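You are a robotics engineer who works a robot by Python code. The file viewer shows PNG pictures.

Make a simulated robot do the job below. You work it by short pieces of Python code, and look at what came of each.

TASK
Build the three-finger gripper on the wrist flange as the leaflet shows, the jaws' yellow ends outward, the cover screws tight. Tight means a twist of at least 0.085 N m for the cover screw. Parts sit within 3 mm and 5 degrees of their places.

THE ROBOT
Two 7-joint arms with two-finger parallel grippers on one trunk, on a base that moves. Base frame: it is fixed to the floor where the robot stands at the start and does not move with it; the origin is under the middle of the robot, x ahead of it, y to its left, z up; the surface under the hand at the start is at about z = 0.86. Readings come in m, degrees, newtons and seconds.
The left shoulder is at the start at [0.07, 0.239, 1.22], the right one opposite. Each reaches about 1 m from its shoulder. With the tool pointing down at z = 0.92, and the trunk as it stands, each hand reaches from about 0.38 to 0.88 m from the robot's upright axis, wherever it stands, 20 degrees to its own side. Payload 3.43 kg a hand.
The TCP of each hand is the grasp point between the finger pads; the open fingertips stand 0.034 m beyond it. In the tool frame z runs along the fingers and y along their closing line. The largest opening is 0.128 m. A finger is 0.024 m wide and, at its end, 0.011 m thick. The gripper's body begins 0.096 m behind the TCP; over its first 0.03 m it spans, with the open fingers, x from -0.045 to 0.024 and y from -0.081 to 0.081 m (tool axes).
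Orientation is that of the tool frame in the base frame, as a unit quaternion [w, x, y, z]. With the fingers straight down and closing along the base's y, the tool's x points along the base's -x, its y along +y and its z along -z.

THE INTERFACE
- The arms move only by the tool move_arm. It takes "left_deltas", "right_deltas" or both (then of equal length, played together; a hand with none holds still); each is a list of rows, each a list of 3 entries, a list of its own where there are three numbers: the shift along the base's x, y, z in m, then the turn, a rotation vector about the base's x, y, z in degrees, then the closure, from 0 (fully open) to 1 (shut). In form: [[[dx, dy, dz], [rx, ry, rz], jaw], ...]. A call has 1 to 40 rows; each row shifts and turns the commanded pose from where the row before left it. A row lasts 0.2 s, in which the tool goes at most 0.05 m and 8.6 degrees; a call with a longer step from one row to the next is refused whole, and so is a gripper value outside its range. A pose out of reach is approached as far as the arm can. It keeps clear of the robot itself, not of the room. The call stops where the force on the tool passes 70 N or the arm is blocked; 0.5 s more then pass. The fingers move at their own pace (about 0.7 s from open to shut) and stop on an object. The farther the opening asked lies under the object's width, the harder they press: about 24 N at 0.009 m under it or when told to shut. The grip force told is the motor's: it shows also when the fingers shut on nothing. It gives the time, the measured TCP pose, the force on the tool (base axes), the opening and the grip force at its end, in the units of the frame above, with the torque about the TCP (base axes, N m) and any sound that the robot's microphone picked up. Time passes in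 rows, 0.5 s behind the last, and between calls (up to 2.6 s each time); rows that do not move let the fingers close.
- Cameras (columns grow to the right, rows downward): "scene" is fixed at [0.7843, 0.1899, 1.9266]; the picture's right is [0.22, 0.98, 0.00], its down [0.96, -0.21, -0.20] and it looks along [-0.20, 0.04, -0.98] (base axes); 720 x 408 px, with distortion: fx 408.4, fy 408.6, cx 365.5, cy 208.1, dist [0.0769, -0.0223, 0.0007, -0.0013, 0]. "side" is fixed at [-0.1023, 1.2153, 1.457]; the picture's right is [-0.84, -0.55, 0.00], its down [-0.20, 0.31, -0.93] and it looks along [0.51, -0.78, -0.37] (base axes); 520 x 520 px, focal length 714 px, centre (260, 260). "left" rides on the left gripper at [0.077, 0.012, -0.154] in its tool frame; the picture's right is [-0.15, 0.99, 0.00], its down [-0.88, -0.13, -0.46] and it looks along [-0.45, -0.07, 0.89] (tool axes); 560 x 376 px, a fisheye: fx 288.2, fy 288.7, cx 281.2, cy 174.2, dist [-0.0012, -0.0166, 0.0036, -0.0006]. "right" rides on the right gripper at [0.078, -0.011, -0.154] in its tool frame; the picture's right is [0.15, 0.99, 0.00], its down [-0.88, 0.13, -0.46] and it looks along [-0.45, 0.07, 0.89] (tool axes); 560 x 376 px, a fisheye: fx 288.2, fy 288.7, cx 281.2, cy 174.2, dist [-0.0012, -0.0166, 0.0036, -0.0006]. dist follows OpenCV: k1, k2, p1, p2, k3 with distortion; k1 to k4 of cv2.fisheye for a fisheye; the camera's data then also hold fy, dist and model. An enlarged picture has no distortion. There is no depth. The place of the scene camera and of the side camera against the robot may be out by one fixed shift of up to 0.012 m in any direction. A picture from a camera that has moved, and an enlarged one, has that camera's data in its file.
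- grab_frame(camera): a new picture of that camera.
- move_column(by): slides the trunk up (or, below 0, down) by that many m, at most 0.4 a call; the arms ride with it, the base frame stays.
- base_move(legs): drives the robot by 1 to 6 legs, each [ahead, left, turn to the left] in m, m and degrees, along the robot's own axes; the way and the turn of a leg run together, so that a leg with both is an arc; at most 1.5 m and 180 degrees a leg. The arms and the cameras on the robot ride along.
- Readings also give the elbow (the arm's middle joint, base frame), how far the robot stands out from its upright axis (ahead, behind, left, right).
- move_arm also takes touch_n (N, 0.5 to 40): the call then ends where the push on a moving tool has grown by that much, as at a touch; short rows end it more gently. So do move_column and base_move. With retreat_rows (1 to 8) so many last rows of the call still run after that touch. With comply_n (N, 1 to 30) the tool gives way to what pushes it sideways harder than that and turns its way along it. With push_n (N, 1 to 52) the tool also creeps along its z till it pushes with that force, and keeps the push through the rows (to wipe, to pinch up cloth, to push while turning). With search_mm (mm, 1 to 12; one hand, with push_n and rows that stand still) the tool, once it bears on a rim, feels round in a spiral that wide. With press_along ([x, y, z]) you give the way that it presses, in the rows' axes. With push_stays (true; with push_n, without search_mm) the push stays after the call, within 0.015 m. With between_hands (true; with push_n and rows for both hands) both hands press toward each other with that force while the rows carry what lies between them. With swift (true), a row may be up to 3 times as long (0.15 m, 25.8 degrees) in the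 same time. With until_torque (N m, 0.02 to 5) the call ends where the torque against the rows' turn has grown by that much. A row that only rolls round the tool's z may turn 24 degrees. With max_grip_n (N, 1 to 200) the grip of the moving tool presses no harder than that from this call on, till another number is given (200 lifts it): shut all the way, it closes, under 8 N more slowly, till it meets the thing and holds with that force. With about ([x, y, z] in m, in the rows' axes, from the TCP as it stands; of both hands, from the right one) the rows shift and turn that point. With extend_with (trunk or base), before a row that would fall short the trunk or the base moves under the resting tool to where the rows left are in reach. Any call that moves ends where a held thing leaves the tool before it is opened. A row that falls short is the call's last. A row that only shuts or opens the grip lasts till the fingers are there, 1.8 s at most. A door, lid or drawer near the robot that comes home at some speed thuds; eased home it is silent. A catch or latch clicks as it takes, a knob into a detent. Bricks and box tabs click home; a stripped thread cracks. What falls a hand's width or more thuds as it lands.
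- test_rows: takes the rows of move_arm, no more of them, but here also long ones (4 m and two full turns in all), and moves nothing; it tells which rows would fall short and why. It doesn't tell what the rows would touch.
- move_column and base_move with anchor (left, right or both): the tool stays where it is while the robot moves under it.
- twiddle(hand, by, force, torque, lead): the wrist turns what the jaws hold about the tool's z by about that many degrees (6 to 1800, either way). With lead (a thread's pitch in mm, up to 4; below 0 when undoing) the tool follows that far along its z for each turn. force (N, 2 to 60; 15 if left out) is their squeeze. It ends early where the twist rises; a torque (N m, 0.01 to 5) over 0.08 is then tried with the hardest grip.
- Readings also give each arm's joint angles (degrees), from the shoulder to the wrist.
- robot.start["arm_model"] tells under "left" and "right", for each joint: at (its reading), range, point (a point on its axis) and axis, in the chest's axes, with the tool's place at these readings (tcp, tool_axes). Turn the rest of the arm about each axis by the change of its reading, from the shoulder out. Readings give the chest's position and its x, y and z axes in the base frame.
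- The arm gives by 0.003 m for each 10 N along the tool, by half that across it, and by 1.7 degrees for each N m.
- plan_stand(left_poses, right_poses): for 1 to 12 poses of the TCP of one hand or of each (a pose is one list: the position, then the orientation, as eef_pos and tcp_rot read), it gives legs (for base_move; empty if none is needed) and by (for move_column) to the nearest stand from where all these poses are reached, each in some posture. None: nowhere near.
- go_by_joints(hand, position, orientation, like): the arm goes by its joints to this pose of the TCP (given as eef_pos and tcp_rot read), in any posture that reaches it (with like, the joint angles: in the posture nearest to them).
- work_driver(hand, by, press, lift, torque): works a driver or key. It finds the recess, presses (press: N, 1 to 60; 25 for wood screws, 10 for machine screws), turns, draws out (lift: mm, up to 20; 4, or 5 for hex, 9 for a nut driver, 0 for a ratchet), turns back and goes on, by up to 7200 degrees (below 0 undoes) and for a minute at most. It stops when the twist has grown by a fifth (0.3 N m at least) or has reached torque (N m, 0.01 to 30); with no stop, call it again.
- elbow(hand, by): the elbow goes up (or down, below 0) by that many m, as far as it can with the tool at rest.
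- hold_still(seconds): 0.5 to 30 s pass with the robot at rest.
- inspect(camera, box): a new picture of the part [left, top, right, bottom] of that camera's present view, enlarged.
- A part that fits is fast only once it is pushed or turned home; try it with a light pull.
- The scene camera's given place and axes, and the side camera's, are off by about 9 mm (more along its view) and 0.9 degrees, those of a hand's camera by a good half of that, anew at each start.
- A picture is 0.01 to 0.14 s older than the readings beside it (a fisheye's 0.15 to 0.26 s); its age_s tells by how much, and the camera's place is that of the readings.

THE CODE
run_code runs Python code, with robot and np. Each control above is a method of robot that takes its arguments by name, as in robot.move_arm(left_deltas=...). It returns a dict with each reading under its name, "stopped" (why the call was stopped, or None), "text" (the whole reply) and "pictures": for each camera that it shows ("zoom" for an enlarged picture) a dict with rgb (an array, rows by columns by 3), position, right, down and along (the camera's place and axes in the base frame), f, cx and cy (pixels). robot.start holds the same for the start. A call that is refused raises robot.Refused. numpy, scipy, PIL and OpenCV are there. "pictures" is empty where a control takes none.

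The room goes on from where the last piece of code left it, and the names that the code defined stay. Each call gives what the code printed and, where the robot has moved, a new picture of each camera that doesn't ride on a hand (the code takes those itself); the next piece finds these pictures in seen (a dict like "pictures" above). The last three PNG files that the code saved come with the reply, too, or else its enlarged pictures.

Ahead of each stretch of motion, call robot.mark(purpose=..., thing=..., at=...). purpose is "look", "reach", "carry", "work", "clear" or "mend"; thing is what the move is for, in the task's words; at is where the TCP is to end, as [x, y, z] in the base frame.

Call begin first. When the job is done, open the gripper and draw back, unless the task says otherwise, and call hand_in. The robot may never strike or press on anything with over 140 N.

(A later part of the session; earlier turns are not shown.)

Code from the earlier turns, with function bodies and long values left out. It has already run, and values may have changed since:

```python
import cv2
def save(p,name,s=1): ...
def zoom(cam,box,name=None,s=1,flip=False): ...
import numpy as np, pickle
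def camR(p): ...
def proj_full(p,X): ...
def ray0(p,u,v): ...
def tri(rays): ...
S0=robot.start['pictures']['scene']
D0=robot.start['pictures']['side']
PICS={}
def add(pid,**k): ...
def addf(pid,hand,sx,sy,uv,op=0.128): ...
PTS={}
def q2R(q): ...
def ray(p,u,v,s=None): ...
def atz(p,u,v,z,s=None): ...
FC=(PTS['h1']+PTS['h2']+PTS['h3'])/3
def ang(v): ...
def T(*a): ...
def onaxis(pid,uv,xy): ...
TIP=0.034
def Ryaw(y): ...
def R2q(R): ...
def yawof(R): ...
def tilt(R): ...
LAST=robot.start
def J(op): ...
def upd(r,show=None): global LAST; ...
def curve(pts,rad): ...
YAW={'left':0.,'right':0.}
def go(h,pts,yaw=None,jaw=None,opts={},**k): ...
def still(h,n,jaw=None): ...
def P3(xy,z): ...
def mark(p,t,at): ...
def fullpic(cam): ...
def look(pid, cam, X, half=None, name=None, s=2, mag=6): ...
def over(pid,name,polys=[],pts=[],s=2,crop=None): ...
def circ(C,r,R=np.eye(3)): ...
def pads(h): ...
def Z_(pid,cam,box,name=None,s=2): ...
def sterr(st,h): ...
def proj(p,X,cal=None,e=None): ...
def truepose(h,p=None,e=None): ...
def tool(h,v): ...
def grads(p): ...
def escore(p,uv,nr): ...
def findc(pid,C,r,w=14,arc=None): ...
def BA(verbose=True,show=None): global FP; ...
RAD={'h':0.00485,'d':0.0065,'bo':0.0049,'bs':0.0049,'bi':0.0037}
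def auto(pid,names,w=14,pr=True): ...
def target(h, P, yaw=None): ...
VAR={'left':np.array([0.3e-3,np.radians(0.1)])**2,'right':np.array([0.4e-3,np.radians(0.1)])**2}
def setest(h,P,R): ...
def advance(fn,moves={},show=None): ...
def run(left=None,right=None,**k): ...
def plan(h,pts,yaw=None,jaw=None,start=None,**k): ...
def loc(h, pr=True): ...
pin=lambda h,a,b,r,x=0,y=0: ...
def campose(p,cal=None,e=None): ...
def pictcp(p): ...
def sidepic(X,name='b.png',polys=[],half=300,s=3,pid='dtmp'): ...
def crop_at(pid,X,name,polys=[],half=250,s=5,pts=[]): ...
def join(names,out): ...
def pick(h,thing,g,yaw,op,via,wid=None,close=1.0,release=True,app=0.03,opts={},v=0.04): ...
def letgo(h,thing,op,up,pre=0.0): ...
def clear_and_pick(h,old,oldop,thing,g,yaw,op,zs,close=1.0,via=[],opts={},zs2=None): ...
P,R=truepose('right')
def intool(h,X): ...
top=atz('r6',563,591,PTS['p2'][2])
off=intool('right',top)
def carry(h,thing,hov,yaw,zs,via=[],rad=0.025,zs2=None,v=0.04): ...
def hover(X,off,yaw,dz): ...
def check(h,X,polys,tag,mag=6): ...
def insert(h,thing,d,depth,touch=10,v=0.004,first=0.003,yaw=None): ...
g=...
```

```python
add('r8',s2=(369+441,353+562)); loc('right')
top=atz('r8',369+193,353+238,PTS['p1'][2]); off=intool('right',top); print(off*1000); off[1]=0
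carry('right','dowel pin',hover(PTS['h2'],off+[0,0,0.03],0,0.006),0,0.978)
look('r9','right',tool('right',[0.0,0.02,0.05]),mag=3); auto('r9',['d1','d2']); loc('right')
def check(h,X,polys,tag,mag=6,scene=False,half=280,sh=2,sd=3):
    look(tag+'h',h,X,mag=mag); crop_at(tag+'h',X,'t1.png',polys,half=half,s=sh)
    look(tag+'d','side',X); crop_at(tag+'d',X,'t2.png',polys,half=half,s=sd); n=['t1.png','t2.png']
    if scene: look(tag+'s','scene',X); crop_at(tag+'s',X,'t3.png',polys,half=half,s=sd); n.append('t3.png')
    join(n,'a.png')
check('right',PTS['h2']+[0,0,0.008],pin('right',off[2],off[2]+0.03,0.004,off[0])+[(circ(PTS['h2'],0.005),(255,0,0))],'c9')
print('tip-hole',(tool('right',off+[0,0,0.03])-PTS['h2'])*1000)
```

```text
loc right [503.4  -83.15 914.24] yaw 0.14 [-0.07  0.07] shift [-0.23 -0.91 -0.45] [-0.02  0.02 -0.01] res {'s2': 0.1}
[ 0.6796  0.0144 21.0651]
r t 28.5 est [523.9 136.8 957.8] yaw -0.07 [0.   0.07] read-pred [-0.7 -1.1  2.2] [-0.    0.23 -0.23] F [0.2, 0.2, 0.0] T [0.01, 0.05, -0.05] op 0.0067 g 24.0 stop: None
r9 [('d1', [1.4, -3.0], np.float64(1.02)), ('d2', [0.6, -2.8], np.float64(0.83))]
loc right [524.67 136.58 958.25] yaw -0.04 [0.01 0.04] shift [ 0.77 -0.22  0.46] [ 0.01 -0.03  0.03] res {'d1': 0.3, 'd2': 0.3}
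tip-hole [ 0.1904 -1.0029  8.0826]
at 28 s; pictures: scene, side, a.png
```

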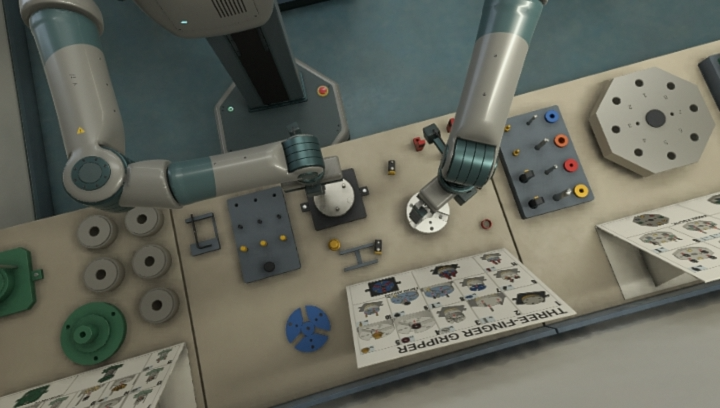

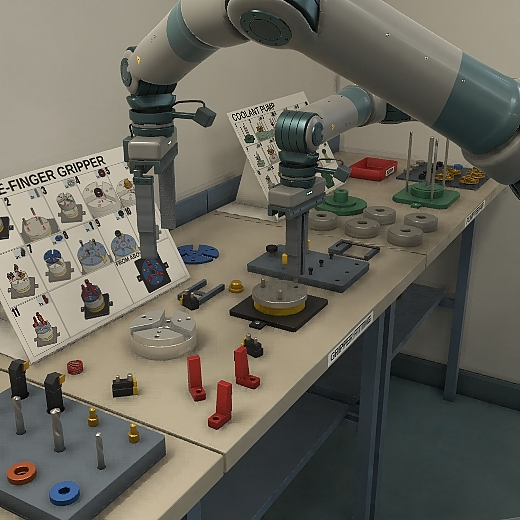

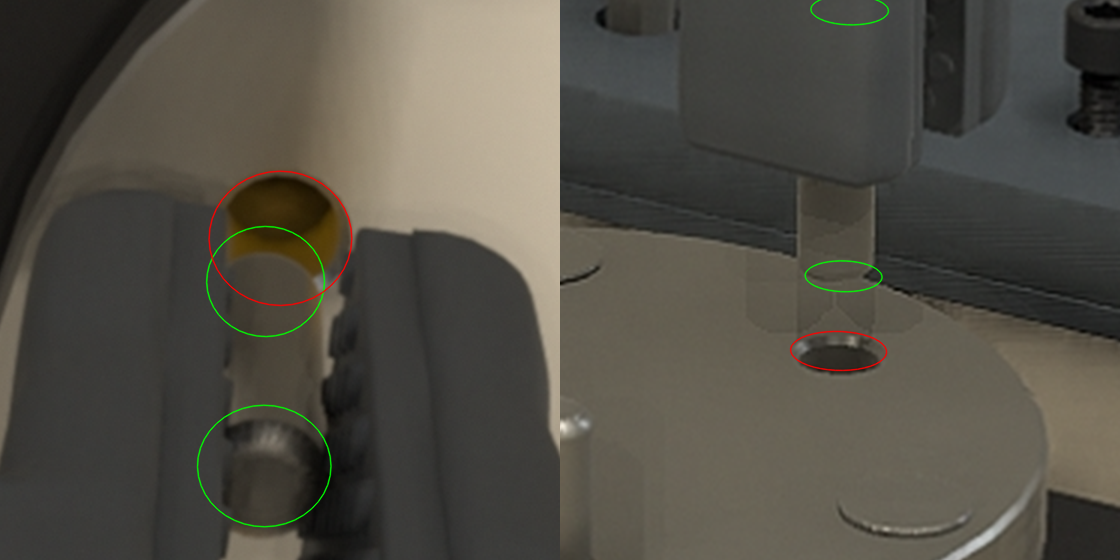

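```python
r=insert('right','dowel pin',[-0.0008,0.0008],0.026,yaw=0)
def rayfull(cam,u,v):
    p=S0 if cam=='scene' else D0; q=dict(p); q['cam']=cam; q['s']=1
    if cam=='scene':
        K=np.array([[p['f'],0,p['cx']],[0,p['fy'],p['cy']],[0,0,1]]); x,y=cv2.undistortPoints(np.array([[[u,v]]],float),K,p['dist'])[0,0]; u=x*p['f']+p['cx']; v=y*p['f']+p['cy']
    return ray(q,u,v)
print('leaflet bottom',tri([rayfull('scene',346,286),rayfull('side',191,279)]),'top',tri([rayfull('scene',358,368),rayfull('side',127,145)]),'other',tri([rayfull('scene',505,248),rayfull('side',30,361)]))
CC=np.mean([PTS[k] for k in('co1','co2','co3','ci1','ci2','ci3')],0);BC=np.mean([PTS[k] for k in('bo1','bo2','bo3','bi1','bi2','bi3')],0);FC=(PTS['h1']+PTS['h2']+PTS['h3'])/3
P=truepose('right')[0]
for y in (64.2,4.2,-55.8):
    rows=plan('right',[P3(P,0.98),P3(CC,0.98),P3(CC,0.895)],y,0,span=(1,2)); print(y,len(rows),robot.test_rows(right_deltas=rows)['text'])
```

```text
r t 30.7 est [524.5 136.8 937. ] yaw -0.17 [-0.07  0.24] read-pred [0. 0. 0.] [-0.12  0.3  -0.19] F [-0.8, -0.3, 1.2] T [-0.02, 0.12, -0.01] op 0.0067 g 23.5 stop: stopped in row 7 (right hand): the force on the tool changed by as much as was asked; the commanded pose now lies on the row's line, as far along as the tool got
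   >> stopped in row 7 (right hand): the force on the tool changed by as much as was asked; the commanded pose now lies on the row's line, as far along as the tool got
sank 21.2
leaflet bottom (array([0.7675, 0.1512, 0.8614]), [np.float64(0.0002720730752713543), np.float64(0.00027207307527130846)]) top (array([0.9193, 0.1548, 1.1238]), [np.float64(0.00014723596779123136), np.float64(0.00014723596779125136)]) other (array([0.7622, 0.57  , 0.8694]), [np.float64(0.00047488519505906534), np.float64(0.00047488519505889084)])
64.2 16 right hand would fall short: row 10, 11, 12, 13, 16 (row 10: joint 7 at its end (1 is at the shoulder); short by 0.031 m and 7.0 degrees; no clear posture reaches the last pose from here; it does with the base 0.2 m ahead and 0.0 to the left; with extend_with the robot looks for a place from which the rows are in reach)
4.2 15 right hand would fall short: row 10, 11, 12 (row 10: the arm is stretched; short by 0.017 m and 0.0 degrees; no clear posture reaches the last pose from here; it does with the base 0.2 m ahead and 0.0 to the left; with extend_with the robot looks for a place from which the rows are in reach)
-55.8 15 right hand would fall short: row 10, 11, 12 (row 10: the arm is stretched; short by 0.013 m and 2.0 degrees; no clear posture reaches the last pose from here; it does with the base 0.2 m ahead and 0.0 to the left; with extend_with the robot looks for a place from which the rows are in reach)
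at 31 s; pictures: scene, side
```

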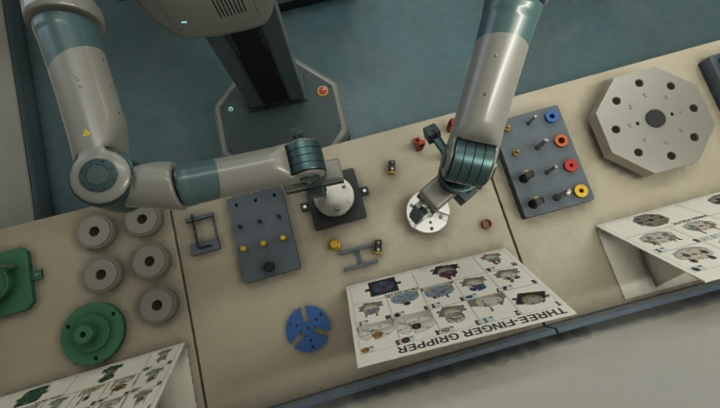

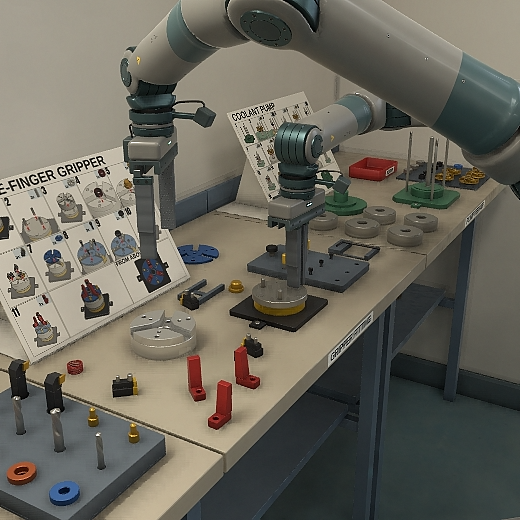

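```python
def fz(cam,u,v,z): o,d=rayfull(cam,u,v); return (o+d*(z-o[2])/d[2]).round(3)
print('edge',fz('scene',470,110,0.86),fz('scene',168,190,0.86),fz('scene',350,141,0.86))
for z in (0.1,0.2,0.3): print(z,[fz('scene',u,v,z) for u,v in((300,60),(338,85),(350,130),(214,108),(222,160))])
poses=[list(P3(CC,0.895))+list(R2q(Ryaw(y))) for y in (4.2,)]+[list(P3(CC,0.96))+list(R2q(Ryaw(4.2))),list(P3(FC,1.0))+list(R2q(Ryaw(-57)))]
r=robot.plan_stand(right_poses=poses); print(r['text'])
r=robot.plan_stand(left_poses=poses); print(r['text'])
Z_('legs','side',[220,260,520,520],'a.png',1)
p=robot.grab_frame(camera='right')['pictures']['right']; save(p,'b.png',1.5)
```

```text
edge [0.375 0.585 0.86 ] [ 0.421 -0.252  0.86 ] [0.39  0.243 0.86 ]
0.1 [array([-0.341,  0.125,  0.1  ]), array([-0.176,  0.277,  0.1  ]), array([0.058, 0.285, 0.1  ]), array([-0.184, -0.316,  0.1  ]), array([ 0.075, -0.32 ,  0.1  ])]
0.2 [array([-0.279,  0.129,  0.2  ]), array([-0.124,  0.273,  0.2  ]), array([0.097, 0.281, 0.2  ]), array([-0.131, -0.287,  0.2  ]), array([ 0.114, -0.292,  0.2  ])]
0.3 [array([-0.218,  0.133,  0.3  ]), array([-0.071,  0.269,  0.3  ]), array([0.137, 0.276, 0.3  ]), array([-0.078, -0.259,  0.3  ]), array([ 0.152, -0.263,  0.3  ])]
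legs: [[0.225, 0.075, 0.0]]
by: 0.0
legs: [[0.225, 0.0, 0.0]]
by: -0.2
at 31 s; pictures: scene, side, a.png, b.png
```

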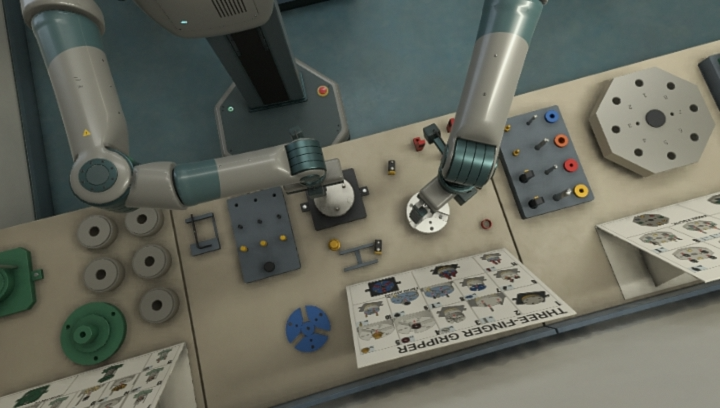

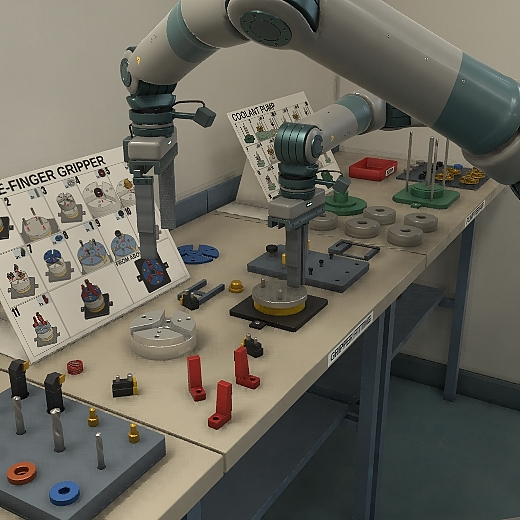

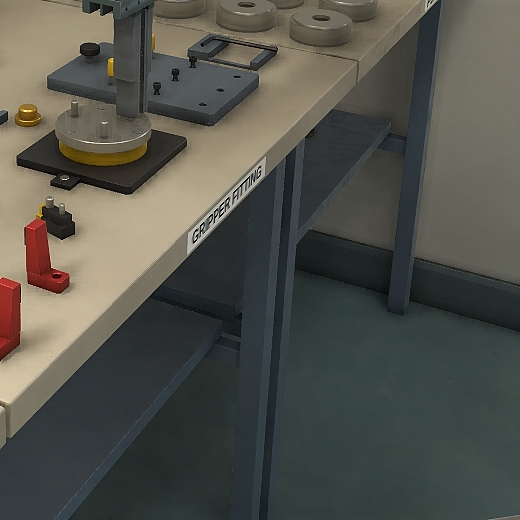

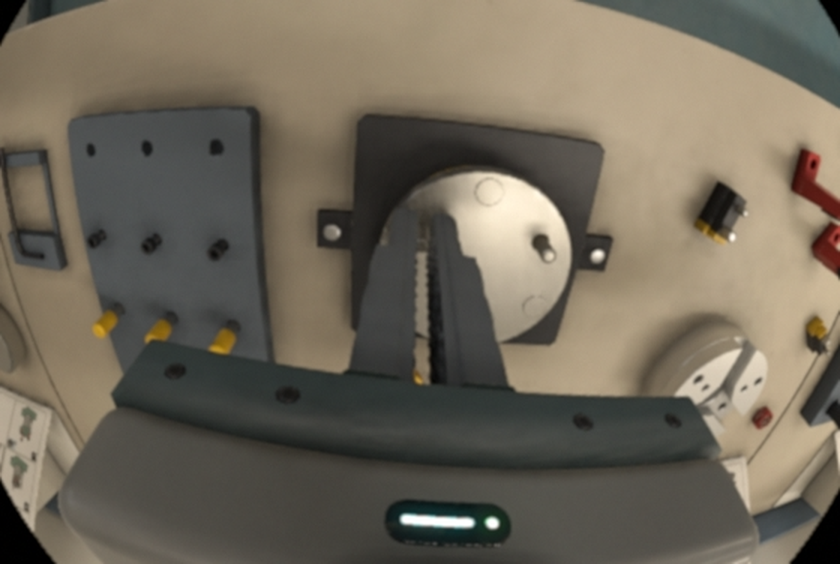

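```python
P=truepose('right')[0]
for dx,dy in((0.06,0),(0.08,0),(0.10,0),(0.08,0.05),(0.12,0),(0.15,0)):
  for y in (64.2,4.2,-55.8):
    C=CC-[dx,dy,0]
    rows=plan('right',[P3(P,0.98),P3(C,0.98),P3(C,0.895)],y,0,span=(1,2)); print(dx,dy,y,len(rows),robot.test_rows(right_deltas=rows)['text'][:130])
print(LAST['right_joint angles'],LAST['left_joint angles'],LAST['chest position'])
```

```text
0.06 0 64.2 15 right hand would fall short: row 10, 11, 12, 15 (row 10: joint 7 at its end (1 is at the shoulder); short by 0.024 m and 6.0 degre
0.06 0 4.2 13 right hand would fall short: row 12 (row 12: the arm is stretched; short by 0.018 m and 0.0 degrees; the last pose is in reach wit
0.06 0 -55.8 15 right hand would fall short: row 14 (row 14: the arm is stretched; short by 0.016 m and 0.0 degrees; the last pose is in reach wit
0.08 0 64.2 15 right hand would fall short: row 10, 11, 12, 15 (row 10: joint 7 at its end (1 is at the shoulder); short by 0.015 m and 4.0 degre
0.08 0 4.2 13 every row is in reach
0.08 0 -55.8 14 every row is in reach
0.1 0 64.2 15 right hand would fall short: row 10, 11, 12 (row 10: joint 7 at its end (1 is at the shoulder); short by 0.006 m and 2.0 degrees; 
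0.1 0 4.2 12 every row is in reach
0.1 0 -55.8 14 every row is in reach
0.08 0.05 64.2 15 right hand would fall short: row 10, 11, 12, 15 (row 10: joint 7 at its end (1 is at the shoulder); short by 0.016 m and 4.0 degre
0.08 0.05 4.2 14 every row is in reach
0.08 0.05 -55.8 15 every row is in reach
0.12 0 64.2 15 right hand would fall short: row 11, 12 (row 11: joint 7 at its end (1 is at the shoulder); short by 0.03 m and 8.0 degrees; anoth
0.12 0 4.2 12 every row is in reach
0.12 0 -55.8 14 every row is in reach
0.15 0 64.2 15 right hand would fall short: row 11, 12 (row 11: joint 7 at its end (1 is at the shoulder); short by 0.016 m and 5.0 degrees; anot
0.15 0 4.2 11 every row is in reach
0.15 0 -55.8 14 every row is in reach
[87.5, -0.9, -94.2, 90.5, -92.4, 85.7, -88.3] [-45.8, 139.1, 30.8, 91.3, 124.2, -66.7, 53.9] [0.0053, 0.0008, 1.2222]
at 31 s; pictures: scene, side
```

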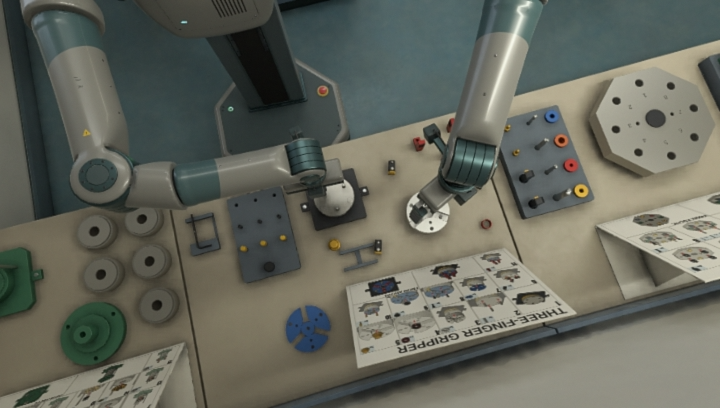

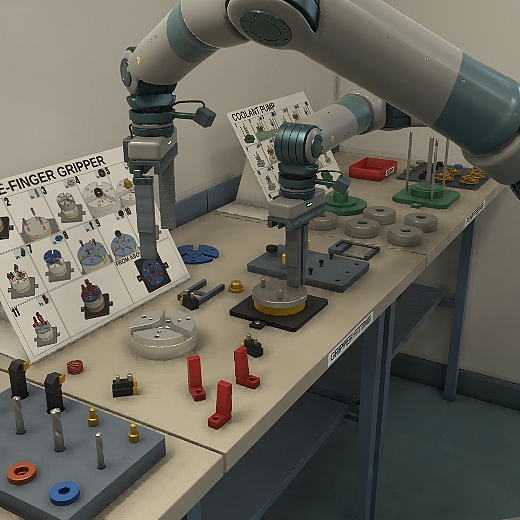

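```python
print('BC',BC,'FC',FC)
def bestr(pid,C,rs,w=3,arc=None):
    o=[findc(pid,C,r,w,arc) for r in rs]; i=np.argmax([x[2] for x in o]); return round(rs[i]*1000,2),o[i][1].round(1),round(o[i][2],2)
print('outer',bestr('l1b',BC,np.arange(0.052,0.058,0.0002)),'bore',bestr('l1b',BC-[0,0,0.014],np.arange(0.014,0.018,0.0002)))
print('cover',bestr('s_cov',CC,np.arange(0.052,0.058,0.0002)))
crop_at('l1b',BC,'t1.png',[circ(BC-[0,0,0.014],0.016),(circ(BC-[0,0,0.034],0.016),(255,0,0))],half=300,s=4)
crop_at('l_body',BC-[0,0,0.015],'t2.png',[circ(BC-[0,0,0.014],0.016),(circ(BC-[0,0,0.034],0.016),(255,0,0))],half=300,s=3)
S=PTS['spr'];print(S,PTS['pist'])
crop_at('d_spr',S,'t3.png',[circ(P3(S,0.872),0.0125),circ(P3(S,0.86),0.0125)],half=230,s=4)
join(['t1.png','t2.png','t3.png'],'a.png')
Pp=PTS['pist']
pm=lambda C:[circ(C,0.0095),circ(C-[0,0,0.0015],0.011),circ(C-[0,0,0.012],0.011),circ(C-[0,0,0.012],0.0155),circ(C-[0,0,0.018],0.0155)]
crop_at('l3',Pp,'t1.png',pm(Pp),half=250,s=3);look('dp','side',Pp);crop_at('dp',Pp,'t2.png',pm(Pp),half=250,s=4)
look('sp','scene',S);crop_at('sp',S,'t3.png',[circ(P3(S,0.872),0.0125),circ(P3(S,0.86),0.0125)],half=250,s=5);join(['t1.png','t2.png','t3.png'],'b.png')
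```

```text
BC [0.6308 0.3957 0.9002] FC [0.5401 0.1696 0.8991]
outer (np.float64(54.4), array([-0.2, -0.4]), np.float64(1.28)) bore (np.float64(16.6), array([-0. , -0.4]), np.float64(1.33))
cover (np.float64(54.8), array([-0. ,  0.2]), np.float64(0.88))
[0.6911 0.5405 0.872 ] [0.6582 0.1432 0.8787]
at 31 s; pictures: a.png, b.png
```

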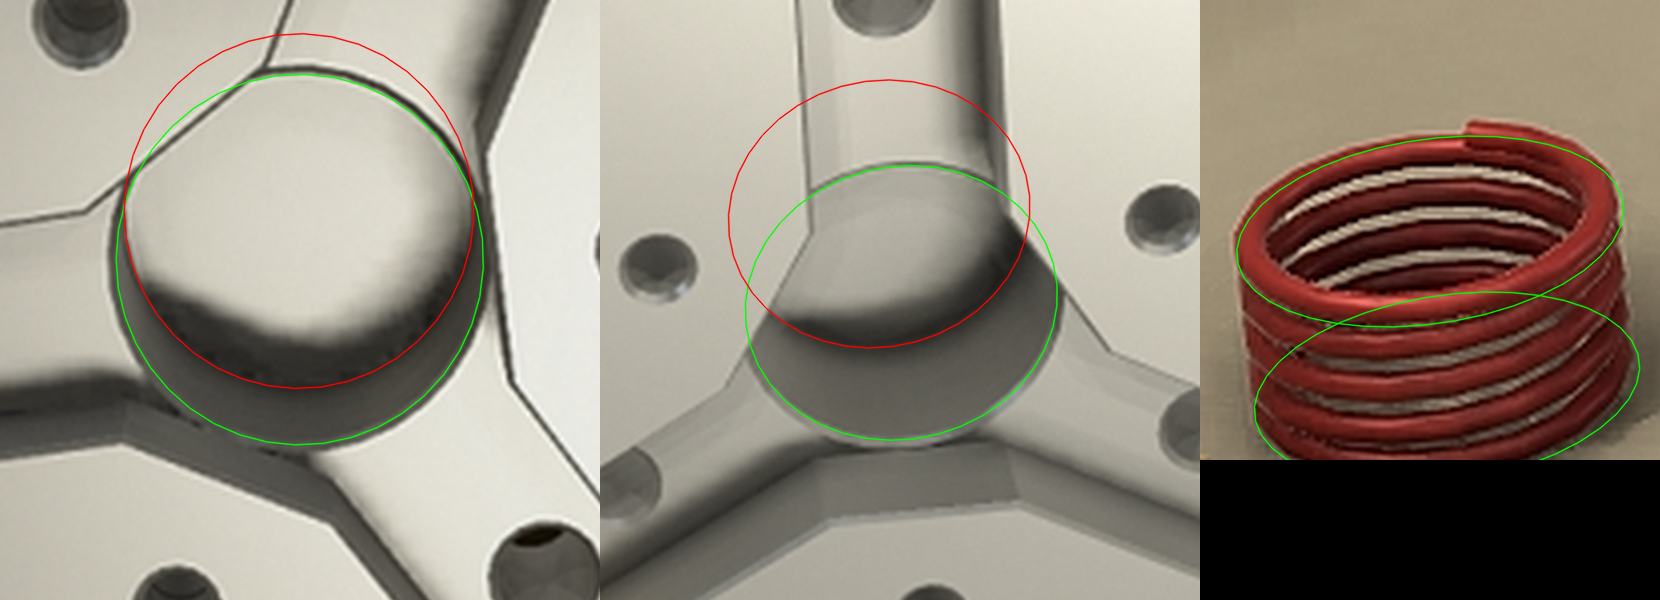

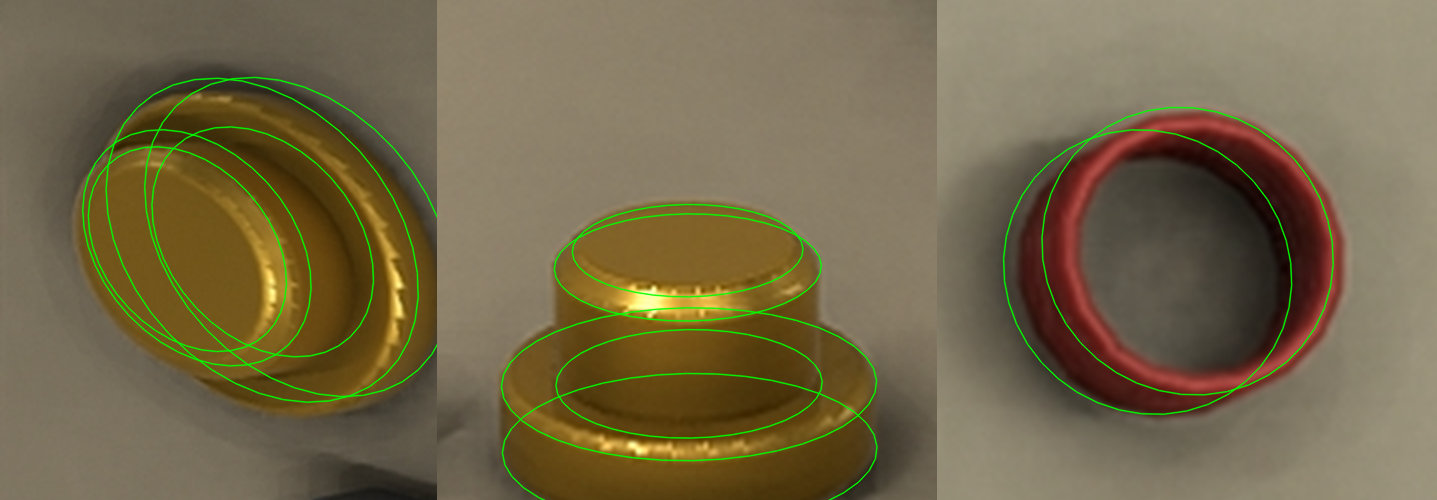

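```python
print('H',T('s_fl',(640,650),'l1',(369,812)),T('s_fl',(886,582),'l1',(747,918)),T('s_fl',(922,705),'l1',(733,1081)))
P=truepose('right')[0]; mark('clear','dowel pin',P3(P,0.97)); run(right=still('right',1,J(0.022)))
g=PTS['pist']+[0,0,TIP+0.008]
pick('right','piston',g,0,0.04,[P3(P,0.975),P3(g,0.975)],close=None)
look('r10','right',tool('right',[0.01,0,0.04]),mag=3); 
Pp=PTS['pist']; crop_at('r10',Pp+[-0.02,0,0],'t1.png',pm(Pp)[:4]+pads('right'),half=400,s=2)
sidepic(FC,'t2.png',[circ(PTS[k]+[0,0,0.0175],0.004) for k in('h1','h2','h3')],half=350,s=2); join(['t1.png','t2.png'],'a.png')
print(bestr('r10',Pp,np.arange(0.008,0.0101,0.0002),w=10))
```

```text
H (array([680.2, 153. , 872.2]), array([0.29, 0.29])) (array([675.7, 240.7, 869.9]), array([0.08, 0.08])) (array([719.3, 243.2, 869.3]), array([0.38, 0.38]))
r t 31.2 est [524.4 137.  936.9] yaw -0.24 [-0.09  0.14] read-pred [-0.3  0.5 -0.2] [-0.04 -0.24 -0.18] F [0.0, -0.3, -0.3] T [-0.04, 0.01, -0.02] op 0.0216 g 0.1 stop: None
r t 33.5 est [658.7 143.8 920. ] yaw 0.09 [0.09 0.04] read-pred [ 0.7  0.9 -1. ] [0.23 0.11 0.23] F [-0.8, -0.7, -0.9] T [-0.01, 0.0, -0.01] op 0.0395 g 0.1 stop: None
(np.float64(8.4), array([-3.4,  6.8]), np.float64(0.72))
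at 34 s; pictures: scene, side, a.png
```

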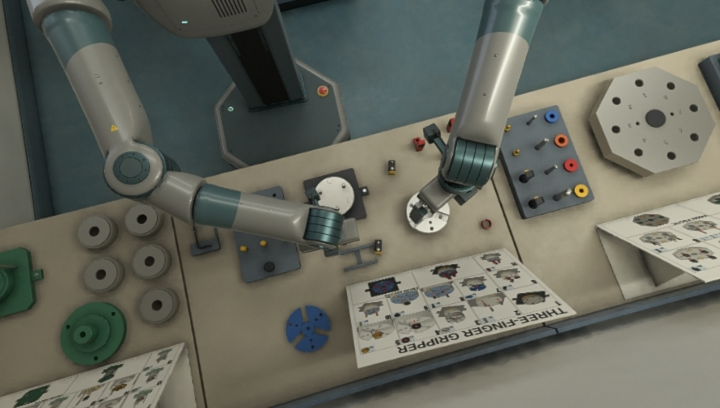

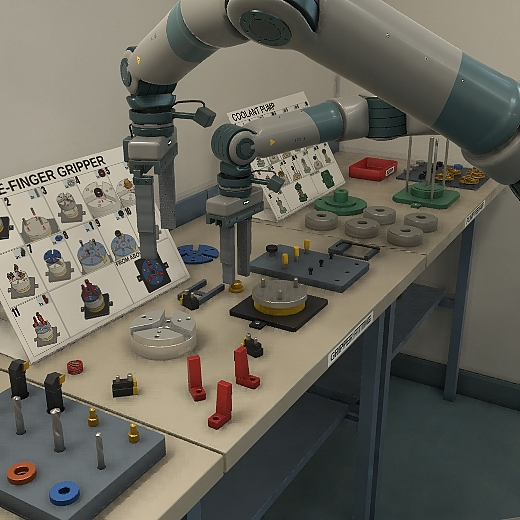

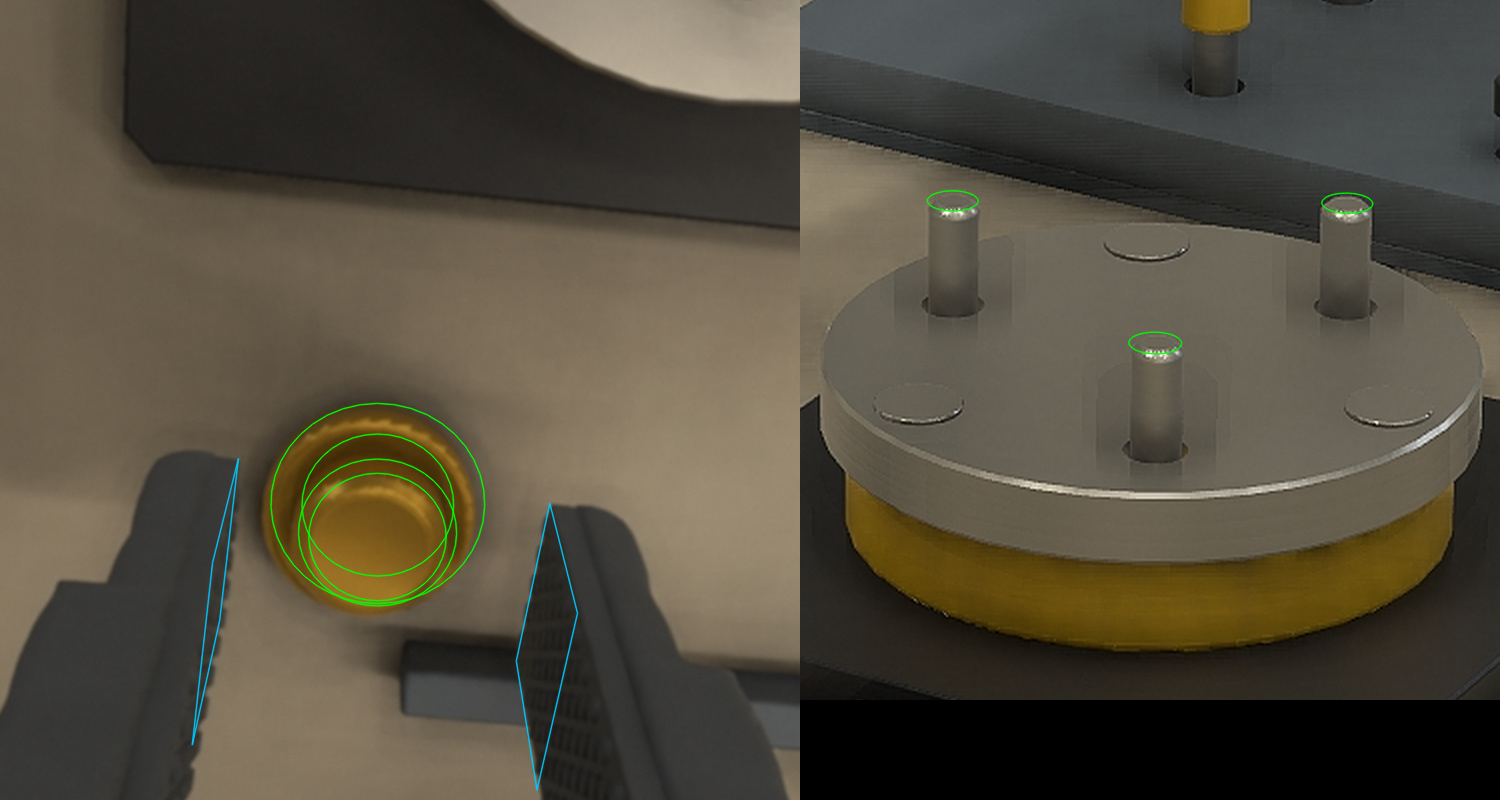

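```python
c0=(proj(PICS['r10'],Pp+[-0.02,0,0])*2).astype(int)-400
add('r10',pist=(c0[0]+369,c0[1]+550))
look('r10b','right',PTS['d3'],mag=3); auto('r10b',['d3','d2','d1']); 
loc('right')
over('r10b','t1.png',[circ(FC,0.053)],[PTS[k] for k in('d1','d2','d3')],s=1)
sidepic(tool('right',[0,0,0.03]),'t2.png',pads('right')+[circ(Pp,0.0095)],half=330,s=3); join(['t1.png','t2.png'],'a.png')
print((tool('right',[0,0,TIP])-Pp)*1000)
```

```text
r10b [('d3', [-3.6, 8.4], np.float64(0.82))]
loc right [656.94 144.54 919.71] yaw 0.21 [0.12 0.06] shift [-1.72  0.76 -0.32] [0.04 0.02 0.12] res {'pist': 0.5, 'd3': 0.2}
[-1.3022  1.4471  7.044 ]
at 34 s; pictures: a.png
```

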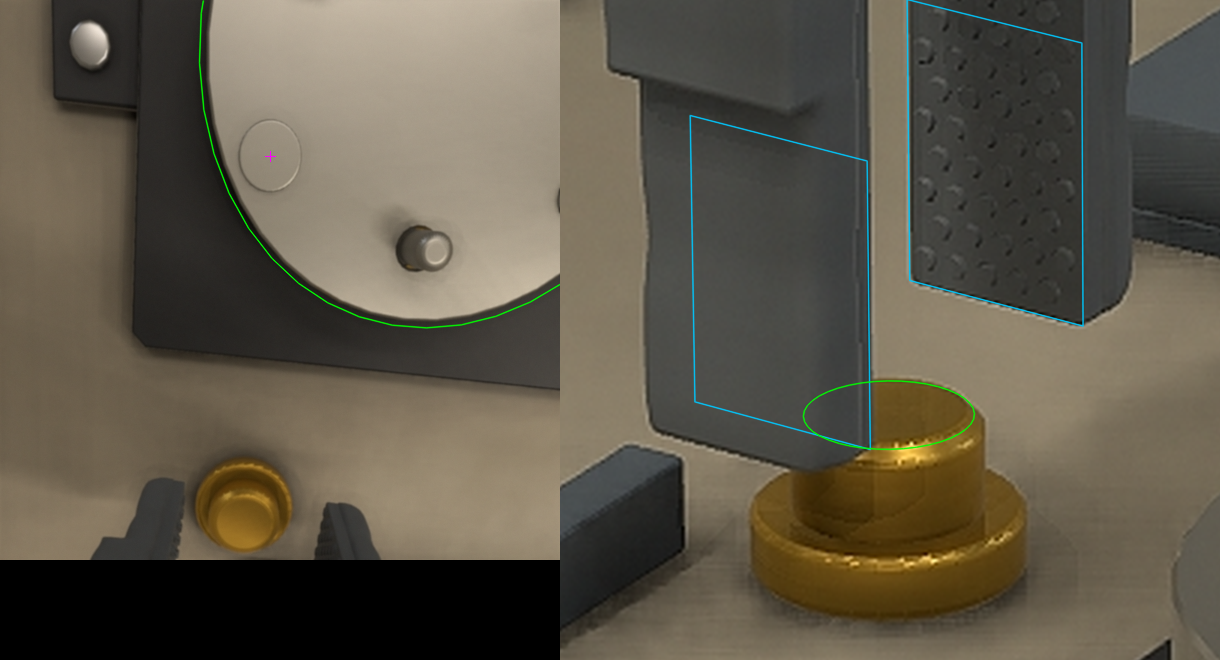

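```python
g=P3(Pp,0.879-0.005+TIP); P=truepose('right')[0]
mark('reach','piston',g)
run(right=plan('right',[P3(g,P[2]-0.003),g],0,J(0.034),v=0.01,rad=0.003)+still('right',1,1.0))
look('r11','right',tool('right',[0.01,0,0.04]),mag=3); look('r11b','right',PTS['d3'],mag=3); auto('r11b',['d3']); loc('right')
GR={'right':truepose('right')}
crop_at('r11',Pp,'t1.png',pm(Pp)[:4]+pads('right'),half=200,s=2)
sidepic(tool('right',[0,0,0.03]),'t2.png',pads('right')+[circ(Pp,0.0095)],half=200,s=2)
P=truepose('right')[0]; w=np.array([0.60,-0.04,0.995]); mark('carry','piston',w)
go('right',[P3(P,0.975),w],0)
look('l12','left',BC,mag=3); auto('l12',['bo1','bo2','bo3','bi1','bi2','bi3','bs1','bs2','bs3']); VAR['left'][0]=1e-6; loc('left')
aB=np.mean([(ang(PTS[k]-BC)+2)%120-2 for k in('bo1','bo2','bo3','bi1','bi2','bi3')]) if False else np.mean([((ang(PTS[k]-BC)+60)%120)-60 for k in('bo1','bo2','bo3')])
aF=np.mean([((ang(PTS[k]-FC)+60)%120)-60 for k in('h1','h2','h3')]); print('body sector',aB,'flange',aF)
yB=aB+30
g=P3(BC,0.9+TIP+0.008); mark('reach','gripper body',g)
go('left',[g],yB,0)
look('l13','left',BC,mag=3); auto('l13',['bo1','bo2','bo3','bi1','bi2','bi3','bs1','bs2','bs3']); loc('left')
over('l13','t3.png',pads('left')+[circ(BC,0.055)],s=1); join(['t1.png','t2.png','t3.png'],'a.png')
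```

```text
r t 35.0 est [658.3 143.1 908.1] yaw -0.01 [-0.01 -0.03] read-pred [ 0.5 -0.4  0.6] [-0.11 -0.23 -0.11] F [0.1, 0.8, -0.8] T [0.03, 0.0, 0.02] op 0.0205 g 23.9 stop: None
r11b [('d3', [-4.2, -1.0], np.float64(0.79))]
loc right [658.31 143.93 908.07] yaw -0.04 [-0.01 -0.03] shift [0.05 0.8  0.  ] [ 0.   -0.   -0.03] res {'d3': 0.1}
r t 37.5 est [601.8 -40.7 996.4] yaw -0.03 [-0.03 -0.06] read-pred [ 2.7 -1.1  2. ] [-0.11 -0.23 -0.11] F [-0.3, -0.3, -1.8] T [-0.01, 0.02, 0.0] op 0.0205 g 23.9 stop: None
l12 [('bo1', [-2.0, 2.0], np.float64(1.69)), ('bo2', [-1.6, 1.6], np.float64(1.82)), ('bo3', [-1.4, 1.6], np.float64(1.81)), ('bi1', [-1.8, 1.4], np.float64(1.85)), ('bi2', [-1.8, 1.2], np.float64(1.87)), ('bi3', [-1.6, 1.4], np.float64(1.93)), ('bs1', [-1.8, 1.6], np.float64(1.99)), ('bs2', [-1.6, 1.8], np.float64(1.92)), ('bs3', [-1.4, 1.6], np.float64(1.9))]
loc left [ 630.13  395.06 1081.71] yaw 28.09 [-0.02  0.14] shift [-0.77  0.46 -0.29] [ 0.01  0.03 -0.04] res {'bo1': 0.3, 'bo2': 0.1, 'bo3': 0.1, 'bi1': 0.3, 'bi2': 0.4, 'bi3': 0.1, 'bs1': 0.0, 'bs2': 0.2, 'bs3': 0.2}
body sector -2.1943970814364846 flange 2.896199460514668
l t 39.4 est [630.9 396.1 942.5] yaw 27.87 [0.02 0.03] read-pred [0.1 0.8 1.1] [0.08 0.14 0.32] F [-0.7, 1.2, 0.4] T [0.02, 0.0, 0.03] op 0.128 g 0.1 stop: None
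l13 [('bo1', [3.6, 0.2], np.float64(0.76)), ('bo2', [-0.6, -1.0], np.float64(1.71)), ('bo3', [1.6, -3.0], np.float64(1.29)), ('bi1', [3.4, -0.0], np.float64(0.76)), ('bi2', [-0.0, -1.6], np.float64(1.75)), ('bi3', [1.4, -2.4], np.float64(1.47)), ('bs1', [1.0, 1.0], np.float64(1.32)), ('bs2', [2.8, -1.6], np.float64(1.19)), ('bs3', [0.2, -2.2], np.float64(1.7))]
loc left [630.35 395.43 945.37] yaw 27.94 [0.02 0.03] shift [-0.52 -0.63  2.87] [0.01 0.01 0.07] res {'bo1': 0.3, 'bo2': 0.1, 'bo3': 0.3, 'bi1': 0.9, 'bi2': 0.5, 'bi3': 0.4, 'bs1': 0.6, 'bs2': 0.2, 'bs3': 0.3}
at 39 s; pictures: scene, side, a.png
```

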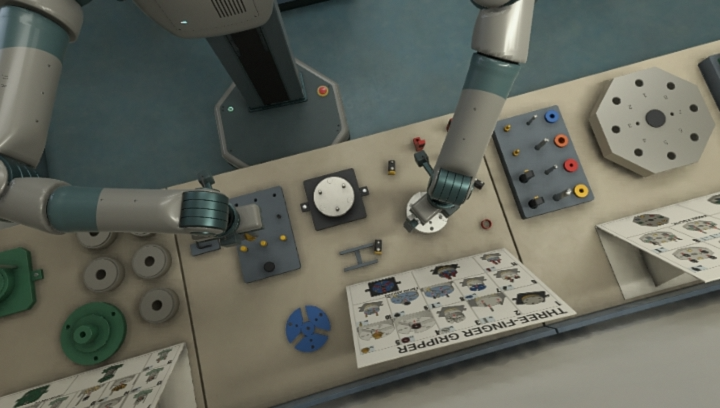

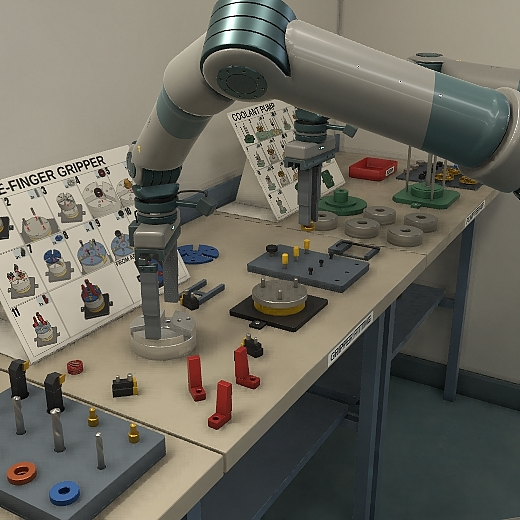

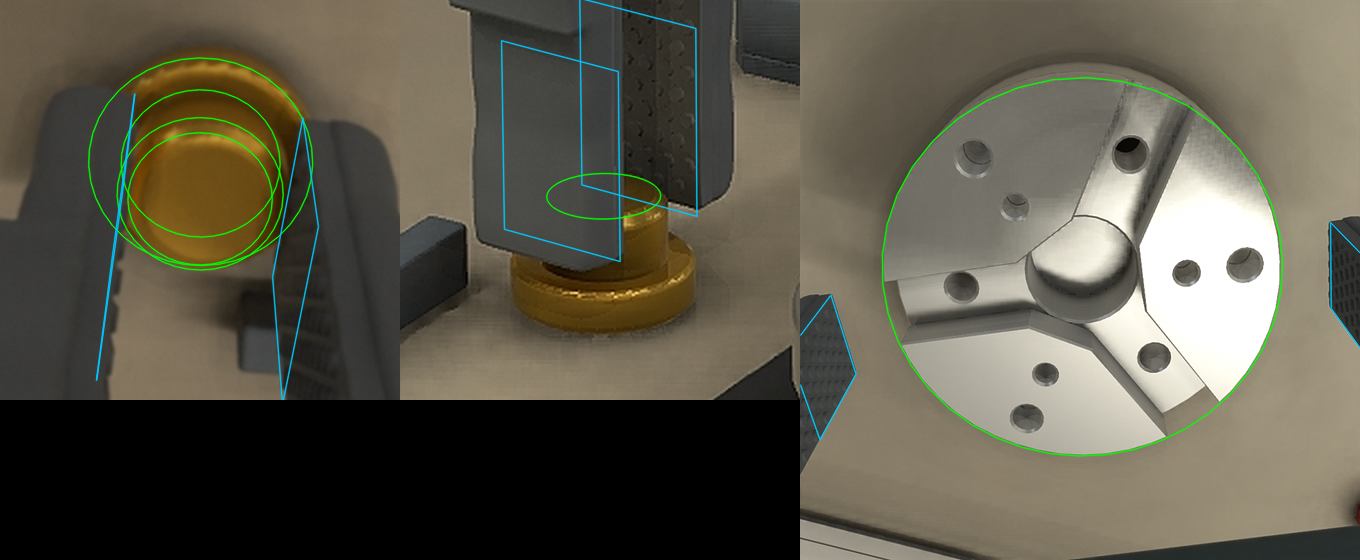

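```python
look('d13','side',tool('left',[0,0,0.03]),mag=5); over('d13','a.png',pads('left'),[PTS[k] for k in('bo1','bo2','bo3')])
look('l13a','left',tool('left',[0,-0.06,0.034]),mag=6); look('l13b','left',tool('left',[0,0.06,0.034]),mag=6)
for k,s in(('l13a',-1),('l13b',1)):
    X=tool('left',[0,s*0.0648,0.034]); crop_at(k,X,'t%d.png'%(s+1),pads('left'),half=250,s=2); print((proj(PICS[k],X)*2).astype(int)-250)
join(['t0.png','t2.png'],'b.png')
```

```text
[275 329]
[342 327]
at 39 s; pictures: a.png, b.png
```

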